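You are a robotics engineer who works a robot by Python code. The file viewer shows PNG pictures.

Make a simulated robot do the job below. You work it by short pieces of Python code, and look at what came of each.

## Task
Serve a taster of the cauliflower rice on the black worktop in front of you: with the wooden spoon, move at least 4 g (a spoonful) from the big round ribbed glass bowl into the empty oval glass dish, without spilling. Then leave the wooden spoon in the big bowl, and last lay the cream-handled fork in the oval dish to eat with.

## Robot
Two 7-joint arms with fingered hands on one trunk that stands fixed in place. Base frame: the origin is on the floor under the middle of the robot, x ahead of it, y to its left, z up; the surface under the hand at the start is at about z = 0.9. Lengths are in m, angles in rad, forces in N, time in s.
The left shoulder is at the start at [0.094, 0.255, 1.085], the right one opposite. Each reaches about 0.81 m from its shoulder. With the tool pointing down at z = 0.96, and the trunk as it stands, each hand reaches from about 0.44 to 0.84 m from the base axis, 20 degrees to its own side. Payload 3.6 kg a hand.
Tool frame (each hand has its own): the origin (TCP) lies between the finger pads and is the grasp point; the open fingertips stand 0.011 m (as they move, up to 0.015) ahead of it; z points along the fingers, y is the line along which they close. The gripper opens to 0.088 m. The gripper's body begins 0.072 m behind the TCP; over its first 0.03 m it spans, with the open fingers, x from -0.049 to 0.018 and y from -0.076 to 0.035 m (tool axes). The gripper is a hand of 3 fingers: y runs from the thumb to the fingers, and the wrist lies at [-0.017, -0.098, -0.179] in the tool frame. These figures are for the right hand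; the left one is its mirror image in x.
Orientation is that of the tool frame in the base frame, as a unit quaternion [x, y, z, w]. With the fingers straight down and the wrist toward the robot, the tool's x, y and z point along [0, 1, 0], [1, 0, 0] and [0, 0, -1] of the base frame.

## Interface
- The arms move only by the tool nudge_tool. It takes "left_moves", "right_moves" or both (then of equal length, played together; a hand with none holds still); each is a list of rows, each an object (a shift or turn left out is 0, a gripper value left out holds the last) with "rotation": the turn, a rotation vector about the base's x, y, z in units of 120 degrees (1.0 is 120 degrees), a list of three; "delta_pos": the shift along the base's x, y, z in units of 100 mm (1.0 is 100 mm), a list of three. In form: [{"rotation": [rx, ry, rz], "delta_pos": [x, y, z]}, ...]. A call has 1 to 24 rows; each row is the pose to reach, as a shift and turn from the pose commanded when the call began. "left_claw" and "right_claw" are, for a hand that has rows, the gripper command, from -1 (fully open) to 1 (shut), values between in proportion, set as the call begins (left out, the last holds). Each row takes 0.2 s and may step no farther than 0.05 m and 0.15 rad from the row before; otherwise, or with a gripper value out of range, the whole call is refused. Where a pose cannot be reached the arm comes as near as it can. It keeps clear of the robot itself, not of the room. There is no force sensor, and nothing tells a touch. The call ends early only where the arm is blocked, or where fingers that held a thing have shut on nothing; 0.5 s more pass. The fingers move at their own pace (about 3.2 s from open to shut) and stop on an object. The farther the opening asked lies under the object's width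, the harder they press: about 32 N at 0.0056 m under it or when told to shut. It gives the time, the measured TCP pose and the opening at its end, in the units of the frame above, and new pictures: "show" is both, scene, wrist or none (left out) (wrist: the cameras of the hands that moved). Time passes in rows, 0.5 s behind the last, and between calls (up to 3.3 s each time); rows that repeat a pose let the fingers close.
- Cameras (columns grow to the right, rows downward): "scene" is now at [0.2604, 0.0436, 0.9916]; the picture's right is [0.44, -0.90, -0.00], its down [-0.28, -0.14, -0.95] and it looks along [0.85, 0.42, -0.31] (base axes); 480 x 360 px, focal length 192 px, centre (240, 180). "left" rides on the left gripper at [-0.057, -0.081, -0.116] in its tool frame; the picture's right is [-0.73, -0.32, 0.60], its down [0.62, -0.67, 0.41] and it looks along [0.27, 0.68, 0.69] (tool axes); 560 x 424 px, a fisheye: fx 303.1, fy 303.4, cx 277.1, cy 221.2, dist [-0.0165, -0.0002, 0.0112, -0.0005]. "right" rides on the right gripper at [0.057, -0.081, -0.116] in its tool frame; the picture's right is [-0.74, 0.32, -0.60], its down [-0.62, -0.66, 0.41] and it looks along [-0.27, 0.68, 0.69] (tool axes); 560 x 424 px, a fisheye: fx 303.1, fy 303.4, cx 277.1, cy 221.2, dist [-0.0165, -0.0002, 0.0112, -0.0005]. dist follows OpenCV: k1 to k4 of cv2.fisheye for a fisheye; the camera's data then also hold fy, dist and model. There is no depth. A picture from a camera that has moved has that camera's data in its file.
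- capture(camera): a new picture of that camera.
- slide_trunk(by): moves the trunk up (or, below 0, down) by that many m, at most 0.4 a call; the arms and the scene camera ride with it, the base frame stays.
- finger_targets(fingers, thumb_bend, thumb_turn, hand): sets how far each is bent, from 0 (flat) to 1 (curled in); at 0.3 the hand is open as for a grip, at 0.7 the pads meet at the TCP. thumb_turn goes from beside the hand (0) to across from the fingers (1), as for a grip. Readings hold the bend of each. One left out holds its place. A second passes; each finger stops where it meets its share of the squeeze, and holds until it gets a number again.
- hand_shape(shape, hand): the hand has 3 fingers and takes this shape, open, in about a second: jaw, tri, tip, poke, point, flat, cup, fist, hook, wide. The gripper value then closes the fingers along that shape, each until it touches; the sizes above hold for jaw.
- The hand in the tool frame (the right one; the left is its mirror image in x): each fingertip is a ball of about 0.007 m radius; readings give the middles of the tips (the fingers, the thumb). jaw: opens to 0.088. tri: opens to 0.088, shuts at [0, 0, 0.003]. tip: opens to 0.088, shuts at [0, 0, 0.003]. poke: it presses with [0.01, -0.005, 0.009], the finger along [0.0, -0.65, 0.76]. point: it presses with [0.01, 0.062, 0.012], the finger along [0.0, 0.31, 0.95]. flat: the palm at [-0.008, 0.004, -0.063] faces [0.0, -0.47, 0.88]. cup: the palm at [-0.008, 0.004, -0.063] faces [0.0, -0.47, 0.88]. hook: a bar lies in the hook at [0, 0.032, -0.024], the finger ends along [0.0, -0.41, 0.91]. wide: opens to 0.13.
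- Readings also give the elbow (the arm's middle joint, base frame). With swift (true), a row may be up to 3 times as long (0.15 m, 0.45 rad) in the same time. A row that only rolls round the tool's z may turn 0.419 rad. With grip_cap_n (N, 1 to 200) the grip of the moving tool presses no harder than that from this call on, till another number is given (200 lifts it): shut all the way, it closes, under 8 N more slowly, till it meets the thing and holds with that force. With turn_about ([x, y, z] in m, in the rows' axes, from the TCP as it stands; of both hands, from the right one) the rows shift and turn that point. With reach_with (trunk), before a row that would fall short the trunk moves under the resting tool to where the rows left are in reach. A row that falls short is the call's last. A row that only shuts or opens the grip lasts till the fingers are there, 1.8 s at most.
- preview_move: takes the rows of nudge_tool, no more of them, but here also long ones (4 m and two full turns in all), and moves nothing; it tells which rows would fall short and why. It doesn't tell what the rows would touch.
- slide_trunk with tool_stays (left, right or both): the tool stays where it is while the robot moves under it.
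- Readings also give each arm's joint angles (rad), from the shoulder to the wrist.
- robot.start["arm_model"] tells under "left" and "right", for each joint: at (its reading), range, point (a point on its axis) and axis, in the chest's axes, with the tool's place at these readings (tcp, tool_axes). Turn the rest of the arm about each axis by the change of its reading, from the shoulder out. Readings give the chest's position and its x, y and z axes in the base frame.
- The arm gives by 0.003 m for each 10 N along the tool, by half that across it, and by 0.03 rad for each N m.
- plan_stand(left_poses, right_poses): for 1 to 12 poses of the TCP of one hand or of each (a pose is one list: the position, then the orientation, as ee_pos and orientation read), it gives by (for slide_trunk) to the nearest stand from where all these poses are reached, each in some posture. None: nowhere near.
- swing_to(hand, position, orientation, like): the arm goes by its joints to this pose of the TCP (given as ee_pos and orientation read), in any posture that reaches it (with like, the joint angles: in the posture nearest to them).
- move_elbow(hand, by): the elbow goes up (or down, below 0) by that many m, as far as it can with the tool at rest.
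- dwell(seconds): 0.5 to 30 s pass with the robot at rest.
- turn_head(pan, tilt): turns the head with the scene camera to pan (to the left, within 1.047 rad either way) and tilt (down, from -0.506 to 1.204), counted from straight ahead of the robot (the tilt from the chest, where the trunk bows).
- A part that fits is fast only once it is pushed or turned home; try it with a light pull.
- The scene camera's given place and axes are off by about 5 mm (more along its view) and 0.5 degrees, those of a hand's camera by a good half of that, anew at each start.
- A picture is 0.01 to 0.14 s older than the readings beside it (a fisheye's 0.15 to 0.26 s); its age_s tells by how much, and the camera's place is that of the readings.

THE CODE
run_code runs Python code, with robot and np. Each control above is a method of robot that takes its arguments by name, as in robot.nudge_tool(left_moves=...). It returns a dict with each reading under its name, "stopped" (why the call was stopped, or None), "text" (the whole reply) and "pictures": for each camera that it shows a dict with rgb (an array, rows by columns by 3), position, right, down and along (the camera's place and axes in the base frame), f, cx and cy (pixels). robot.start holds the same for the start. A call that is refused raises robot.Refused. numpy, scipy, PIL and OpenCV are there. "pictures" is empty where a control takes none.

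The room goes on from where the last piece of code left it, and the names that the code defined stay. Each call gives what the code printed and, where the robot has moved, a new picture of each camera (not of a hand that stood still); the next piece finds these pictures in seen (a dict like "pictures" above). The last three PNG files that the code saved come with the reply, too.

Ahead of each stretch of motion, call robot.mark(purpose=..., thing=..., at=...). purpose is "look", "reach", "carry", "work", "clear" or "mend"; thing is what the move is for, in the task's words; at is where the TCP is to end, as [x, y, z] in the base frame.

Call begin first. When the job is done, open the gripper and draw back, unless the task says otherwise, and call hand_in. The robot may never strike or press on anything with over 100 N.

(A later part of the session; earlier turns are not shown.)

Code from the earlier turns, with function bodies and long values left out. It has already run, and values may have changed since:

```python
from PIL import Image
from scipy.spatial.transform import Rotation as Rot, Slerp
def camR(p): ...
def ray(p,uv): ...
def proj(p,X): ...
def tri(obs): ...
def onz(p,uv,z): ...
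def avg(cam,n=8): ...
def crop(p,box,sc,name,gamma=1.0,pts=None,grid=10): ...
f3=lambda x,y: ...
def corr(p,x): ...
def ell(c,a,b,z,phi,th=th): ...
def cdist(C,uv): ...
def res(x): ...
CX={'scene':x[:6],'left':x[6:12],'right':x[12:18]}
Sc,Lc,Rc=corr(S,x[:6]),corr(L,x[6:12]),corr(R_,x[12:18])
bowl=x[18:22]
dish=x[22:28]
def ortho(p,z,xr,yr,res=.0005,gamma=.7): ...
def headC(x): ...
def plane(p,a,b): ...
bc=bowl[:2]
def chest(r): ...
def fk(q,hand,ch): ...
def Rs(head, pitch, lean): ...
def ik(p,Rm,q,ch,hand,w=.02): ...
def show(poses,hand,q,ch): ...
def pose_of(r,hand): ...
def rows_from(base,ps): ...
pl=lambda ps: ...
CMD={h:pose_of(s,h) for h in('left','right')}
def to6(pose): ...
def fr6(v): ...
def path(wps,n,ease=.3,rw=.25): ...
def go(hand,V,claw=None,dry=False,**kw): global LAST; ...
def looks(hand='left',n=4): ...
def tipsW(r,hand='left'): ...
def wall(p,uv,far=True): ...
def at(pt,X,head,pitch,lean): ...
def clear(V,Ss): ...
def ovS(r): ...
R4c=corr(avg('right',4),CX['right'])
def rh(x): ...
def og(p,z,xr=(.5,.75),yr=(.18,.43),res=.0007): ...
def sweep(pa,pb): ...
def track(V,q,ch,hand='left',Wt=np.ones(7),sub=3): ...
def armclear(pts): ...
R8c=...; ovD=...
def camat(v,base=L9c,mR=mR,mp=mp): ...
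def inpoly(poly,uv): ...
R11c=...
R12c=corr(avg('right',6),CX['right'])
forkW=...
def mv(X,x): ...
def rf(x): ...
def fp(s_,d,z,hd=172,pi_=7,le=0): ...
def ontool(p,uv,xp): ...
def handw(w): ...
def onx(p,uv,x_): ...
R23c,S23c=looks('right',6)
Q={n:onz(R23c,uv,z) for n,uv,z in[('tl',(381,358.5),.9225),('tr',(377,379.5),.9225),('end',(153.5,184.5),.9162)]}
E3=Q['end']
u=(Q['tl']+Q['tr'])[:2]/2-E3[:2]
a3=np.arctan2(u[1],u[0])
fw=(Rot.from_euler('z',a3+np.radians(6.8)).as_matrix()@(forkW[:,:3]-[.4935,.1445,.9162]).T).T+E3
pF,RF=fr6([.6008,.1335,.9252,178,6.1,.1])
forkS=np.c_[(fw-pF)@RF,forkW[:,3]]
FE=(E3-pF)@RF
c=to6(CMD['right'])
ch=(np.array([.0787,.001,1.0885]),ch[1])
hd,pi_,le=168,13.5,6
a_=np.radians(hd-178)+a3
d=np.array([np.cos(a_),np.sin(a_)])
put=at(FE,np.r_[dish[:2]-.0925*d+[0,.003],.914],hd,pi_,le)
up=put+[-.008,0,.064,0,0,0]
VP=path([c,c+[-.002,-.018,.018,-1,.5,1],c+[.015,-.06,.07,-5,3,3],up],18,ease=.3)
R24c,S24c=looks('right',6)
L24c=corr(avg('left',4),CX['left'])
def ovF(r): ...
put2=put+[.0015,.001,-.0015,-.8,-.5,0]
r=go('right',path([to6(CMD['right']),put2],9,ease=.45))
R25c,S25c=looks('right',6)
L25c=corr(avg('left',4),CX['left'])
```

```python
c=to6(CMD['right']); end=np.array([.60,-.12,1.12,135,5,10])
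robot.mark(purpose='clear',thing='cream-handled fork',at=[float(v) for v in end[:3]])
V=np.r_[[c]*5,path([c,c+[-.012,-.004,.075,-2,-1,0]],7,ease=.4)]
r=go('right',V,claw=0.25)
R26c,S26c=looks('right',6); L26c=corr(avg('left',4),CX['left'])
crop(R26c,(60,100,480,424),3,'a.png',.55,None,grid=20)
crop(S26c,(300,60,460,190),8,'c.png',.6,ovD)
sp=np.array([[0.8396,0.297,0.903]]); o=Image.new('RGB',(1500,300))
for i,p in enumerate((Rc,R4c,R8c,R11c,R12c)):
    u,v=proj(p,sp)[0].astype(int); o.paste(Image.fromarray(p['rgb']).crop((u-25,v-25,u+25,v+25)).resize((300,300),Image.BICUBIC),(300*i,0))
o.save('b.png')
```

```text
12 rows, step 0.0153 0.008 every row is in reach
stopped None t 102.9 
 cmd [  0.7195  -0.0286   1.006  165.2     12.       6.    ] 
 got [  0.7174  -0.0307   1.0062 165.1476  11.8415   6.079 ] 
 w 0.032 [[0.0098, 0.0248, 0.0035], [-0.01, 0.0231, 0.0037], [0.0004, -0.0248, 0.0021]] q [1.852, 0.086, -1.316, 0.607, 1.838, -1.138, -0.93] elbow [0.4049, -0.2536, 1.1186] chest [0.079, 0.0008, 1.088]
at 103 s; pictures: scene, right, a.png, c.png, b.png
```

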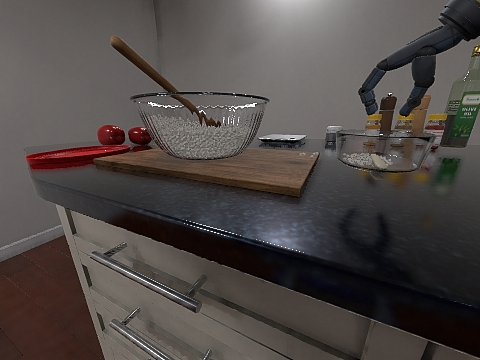

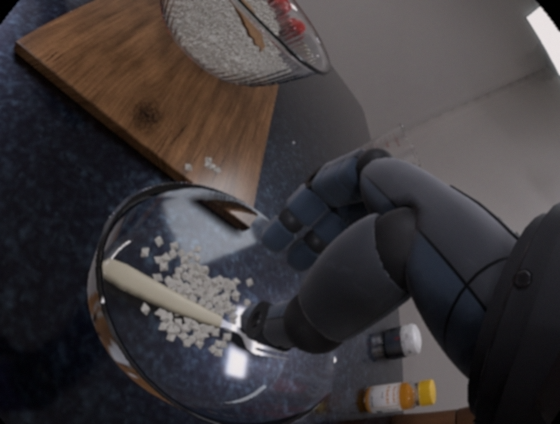

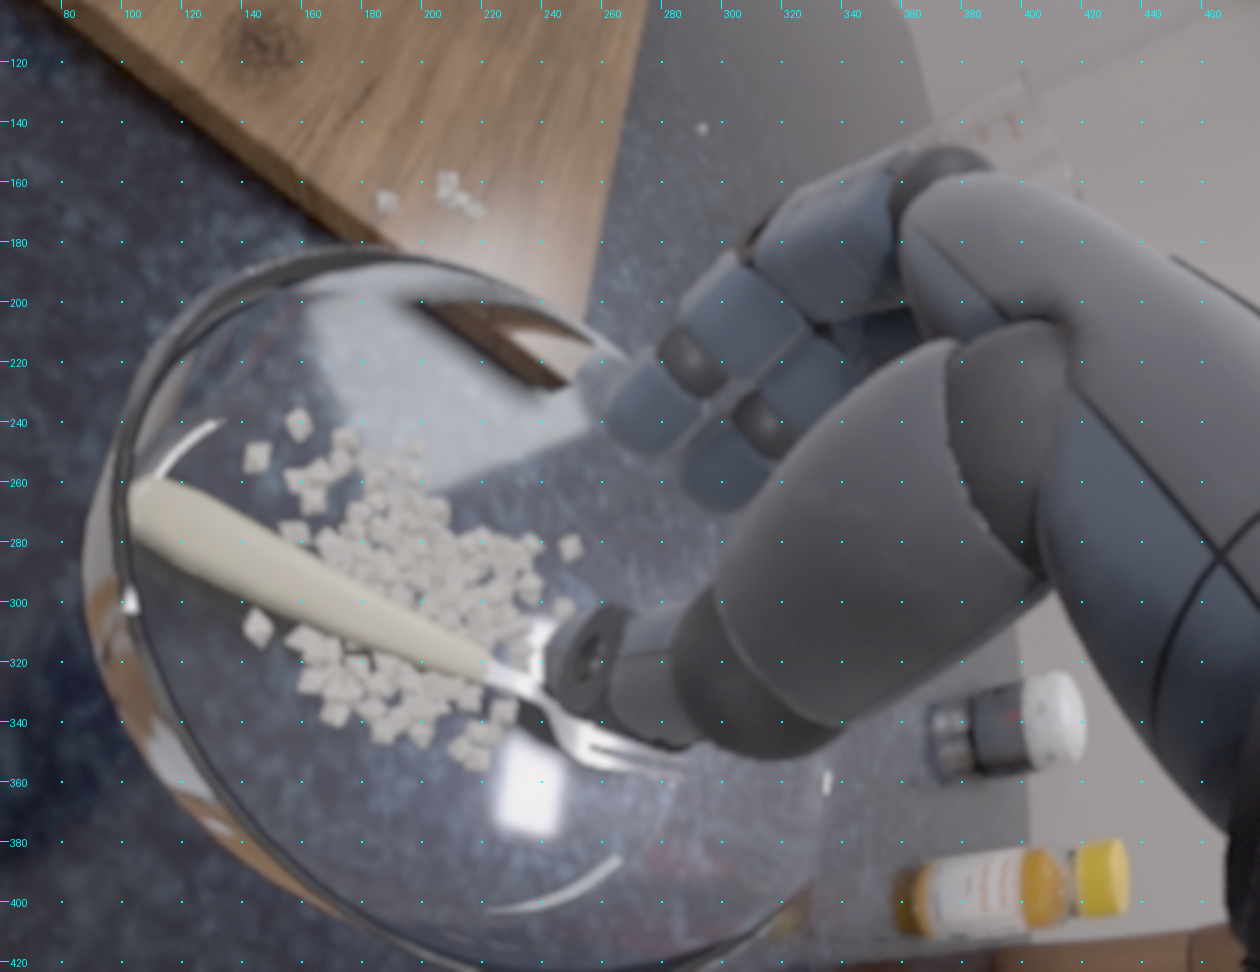

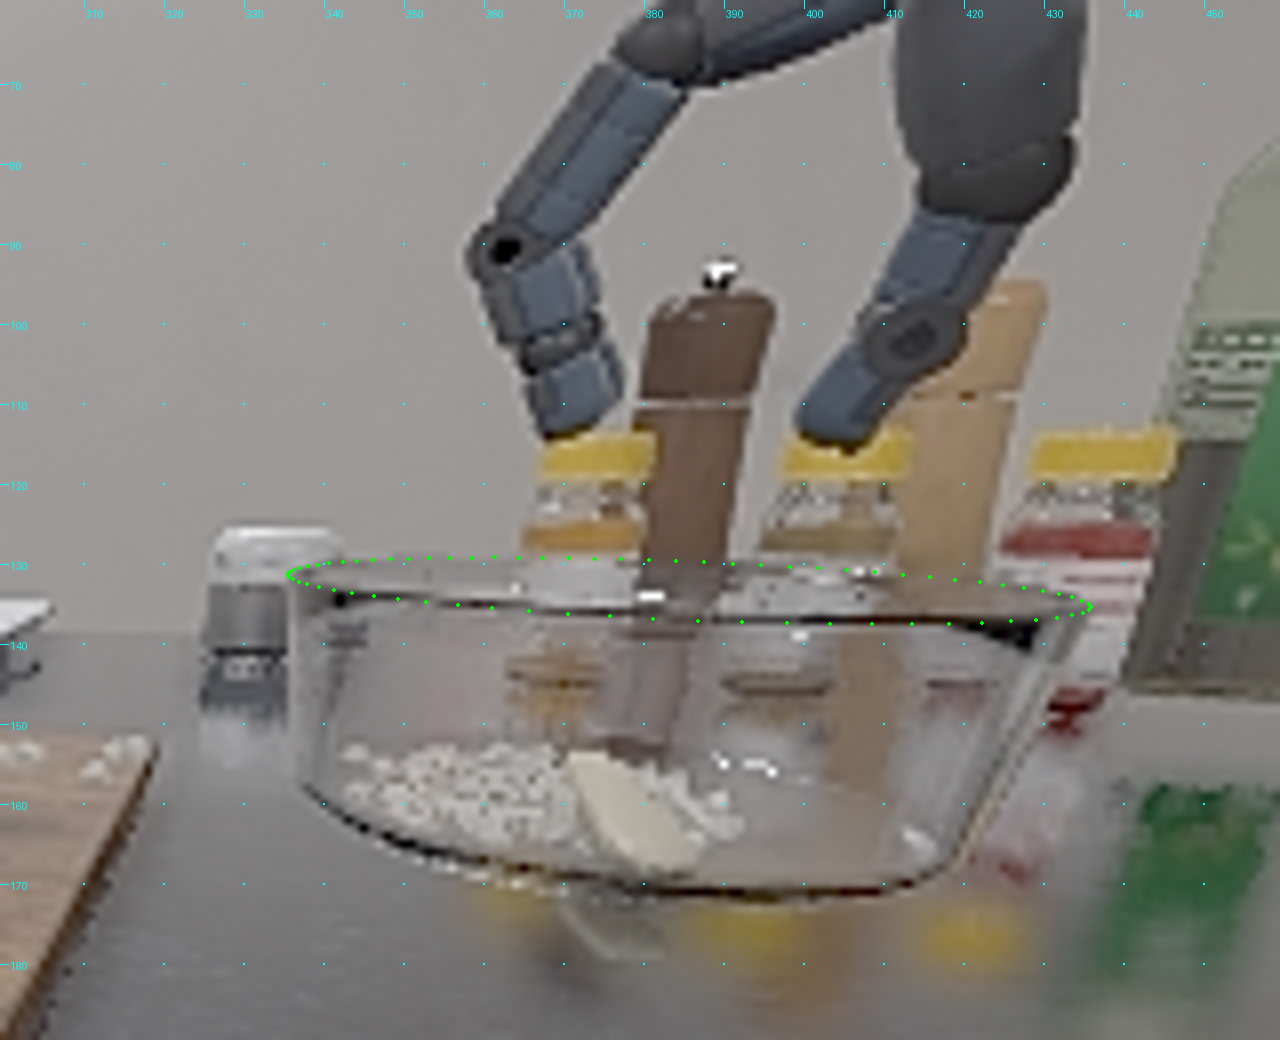

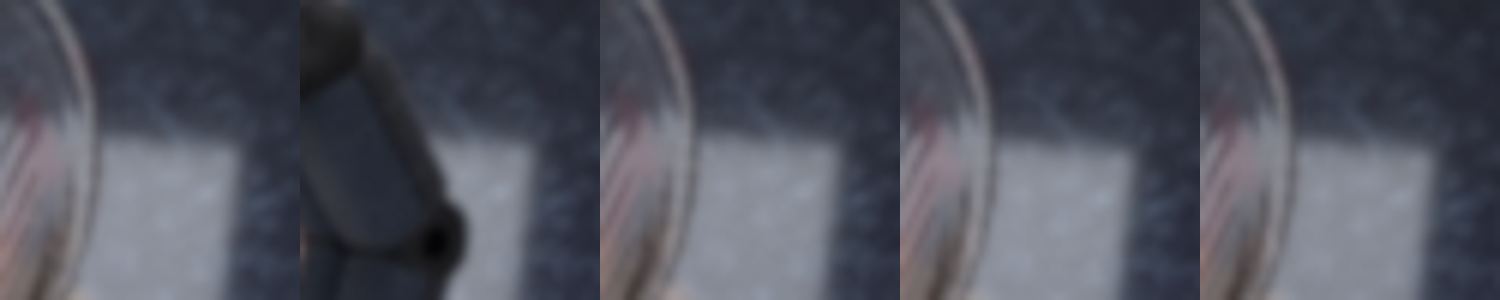

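```python
r=go('right',path([to6(CMD['right']),end],10,ease=.4),claw=-1.0)
R27c,S27c=looks('right',6); L27c=corr(avg('left',4),CX['left'])
crop(R27c,(0,0,400,424),3,'a.png',.7,None,grid=0)
crop(S27c,(0,20,480,280),3,'c.png',.7,ovD+[('lime',ell(bc,bowl[2],bowl[2],bowl[3],0)[::20])],grid=0)
crop(L27c,(230,60,560,424),3,'b.png',.7,None,grid=0)
```

```text
10 rows, step 0.0266 0.076 every row is in reach
stopped None t 106.4 
 cmd [  0.6   -0.12   1.12 135.     5.    10.  ] 
 got [  0.5987  -0.1215   1.1197 135.0566   4.8854   9.8481] 
 w 0.083 [[0.0097, 0.0504, 0.0029], [-0.0104, 0.0508, 0.0028], [0.0005, -0.051, 0.0007]] q [2.101, 0.67, -1.412, 1.604, 1.62, -1.131, 0.192] elbow [0.3407, -0.4264, 1.1771] chest [0.079, 0.0004, 1.0892]
at 106 s; pictures: scene, right, a.png, c.png, b.png
```

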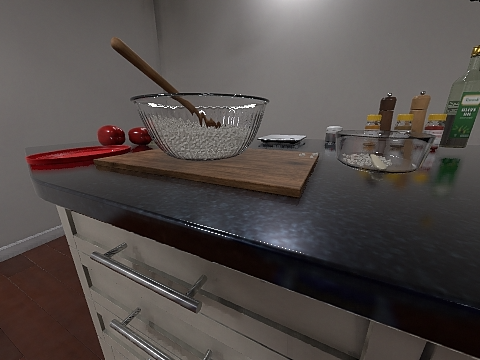

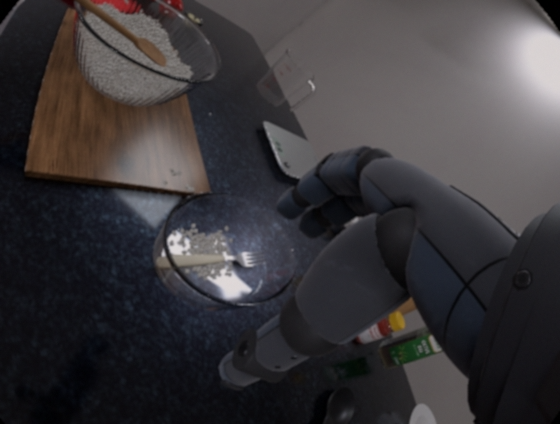

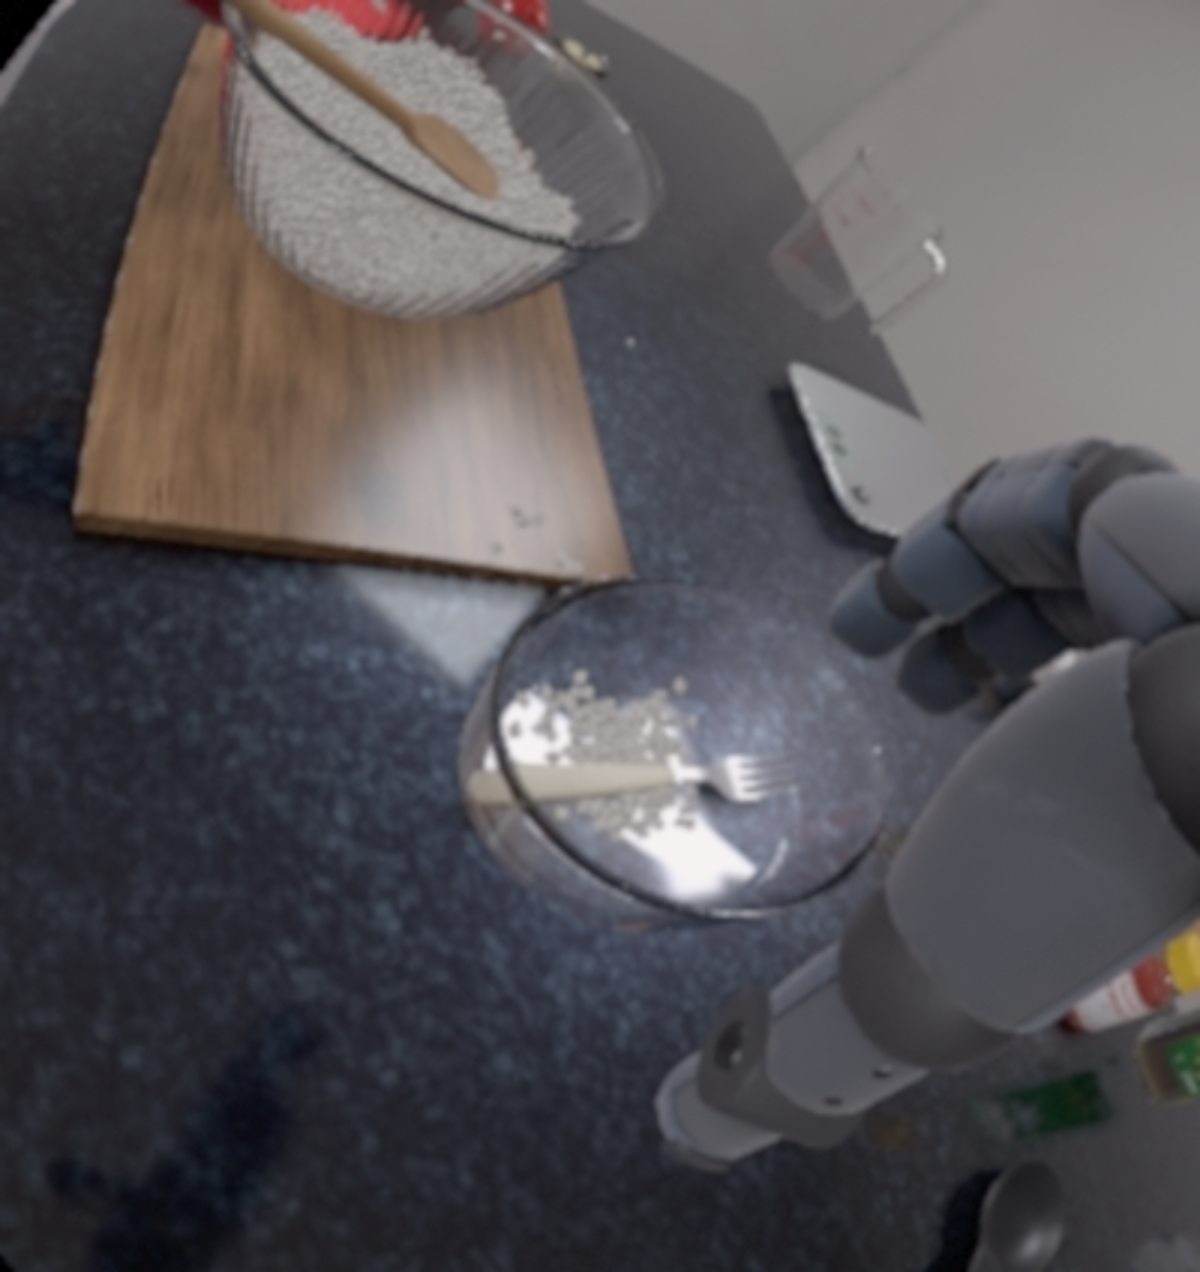

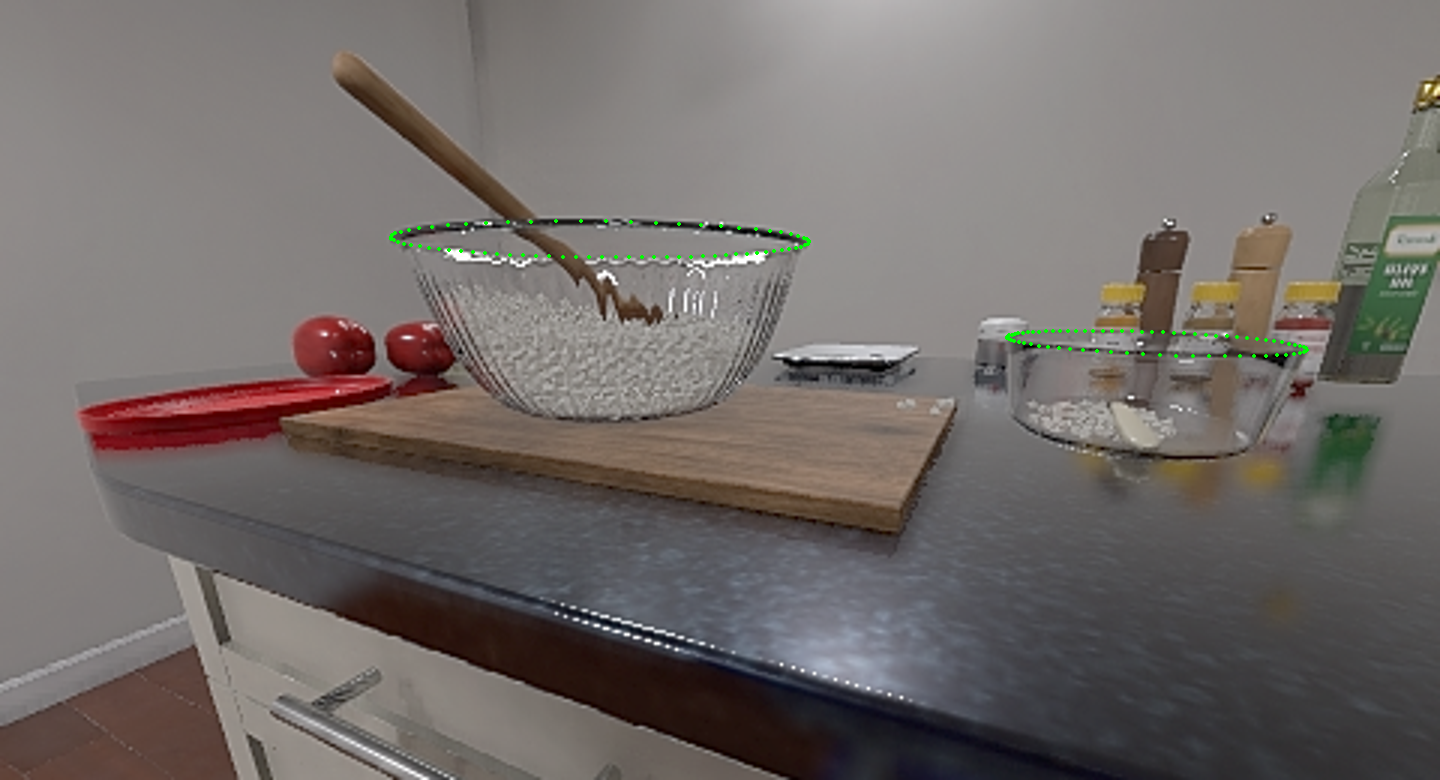

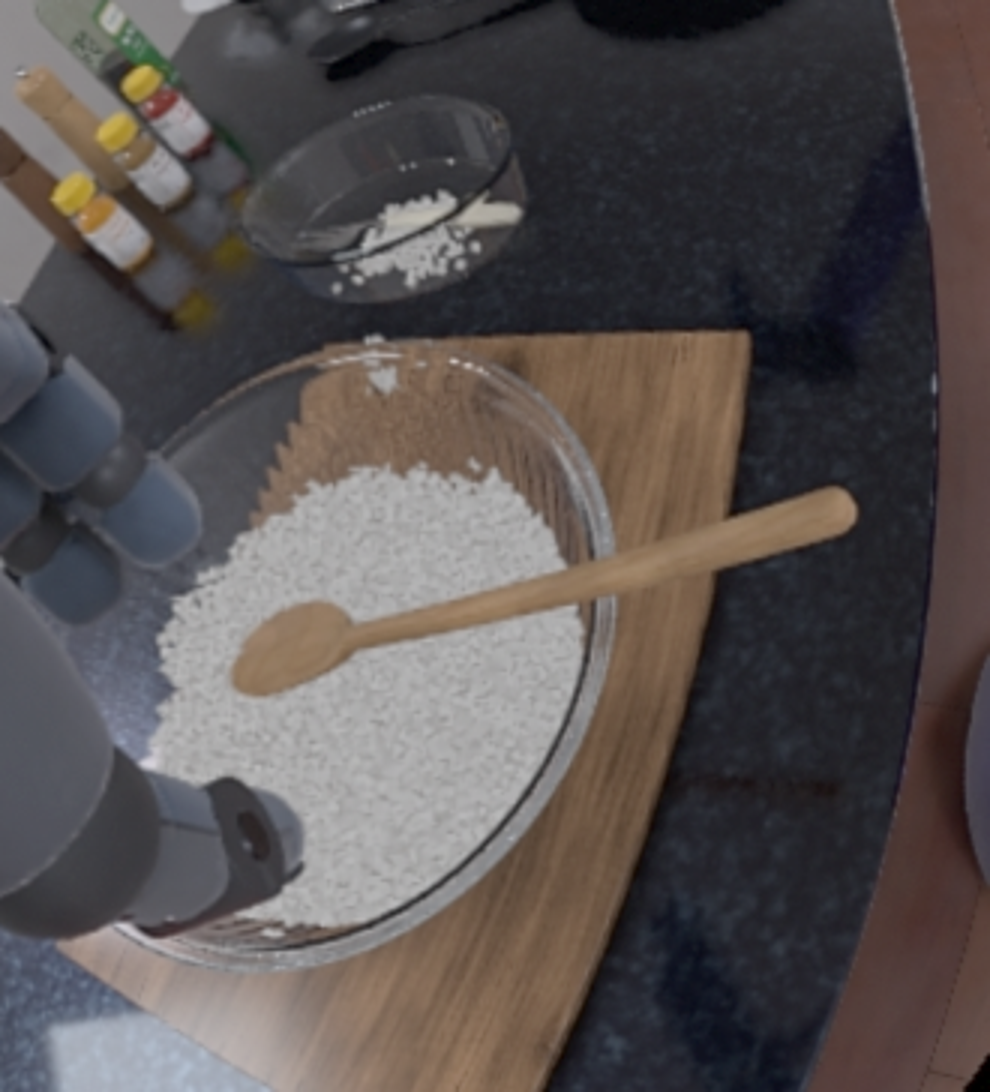

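Request:
hand_in()

```text
Handed in.
```

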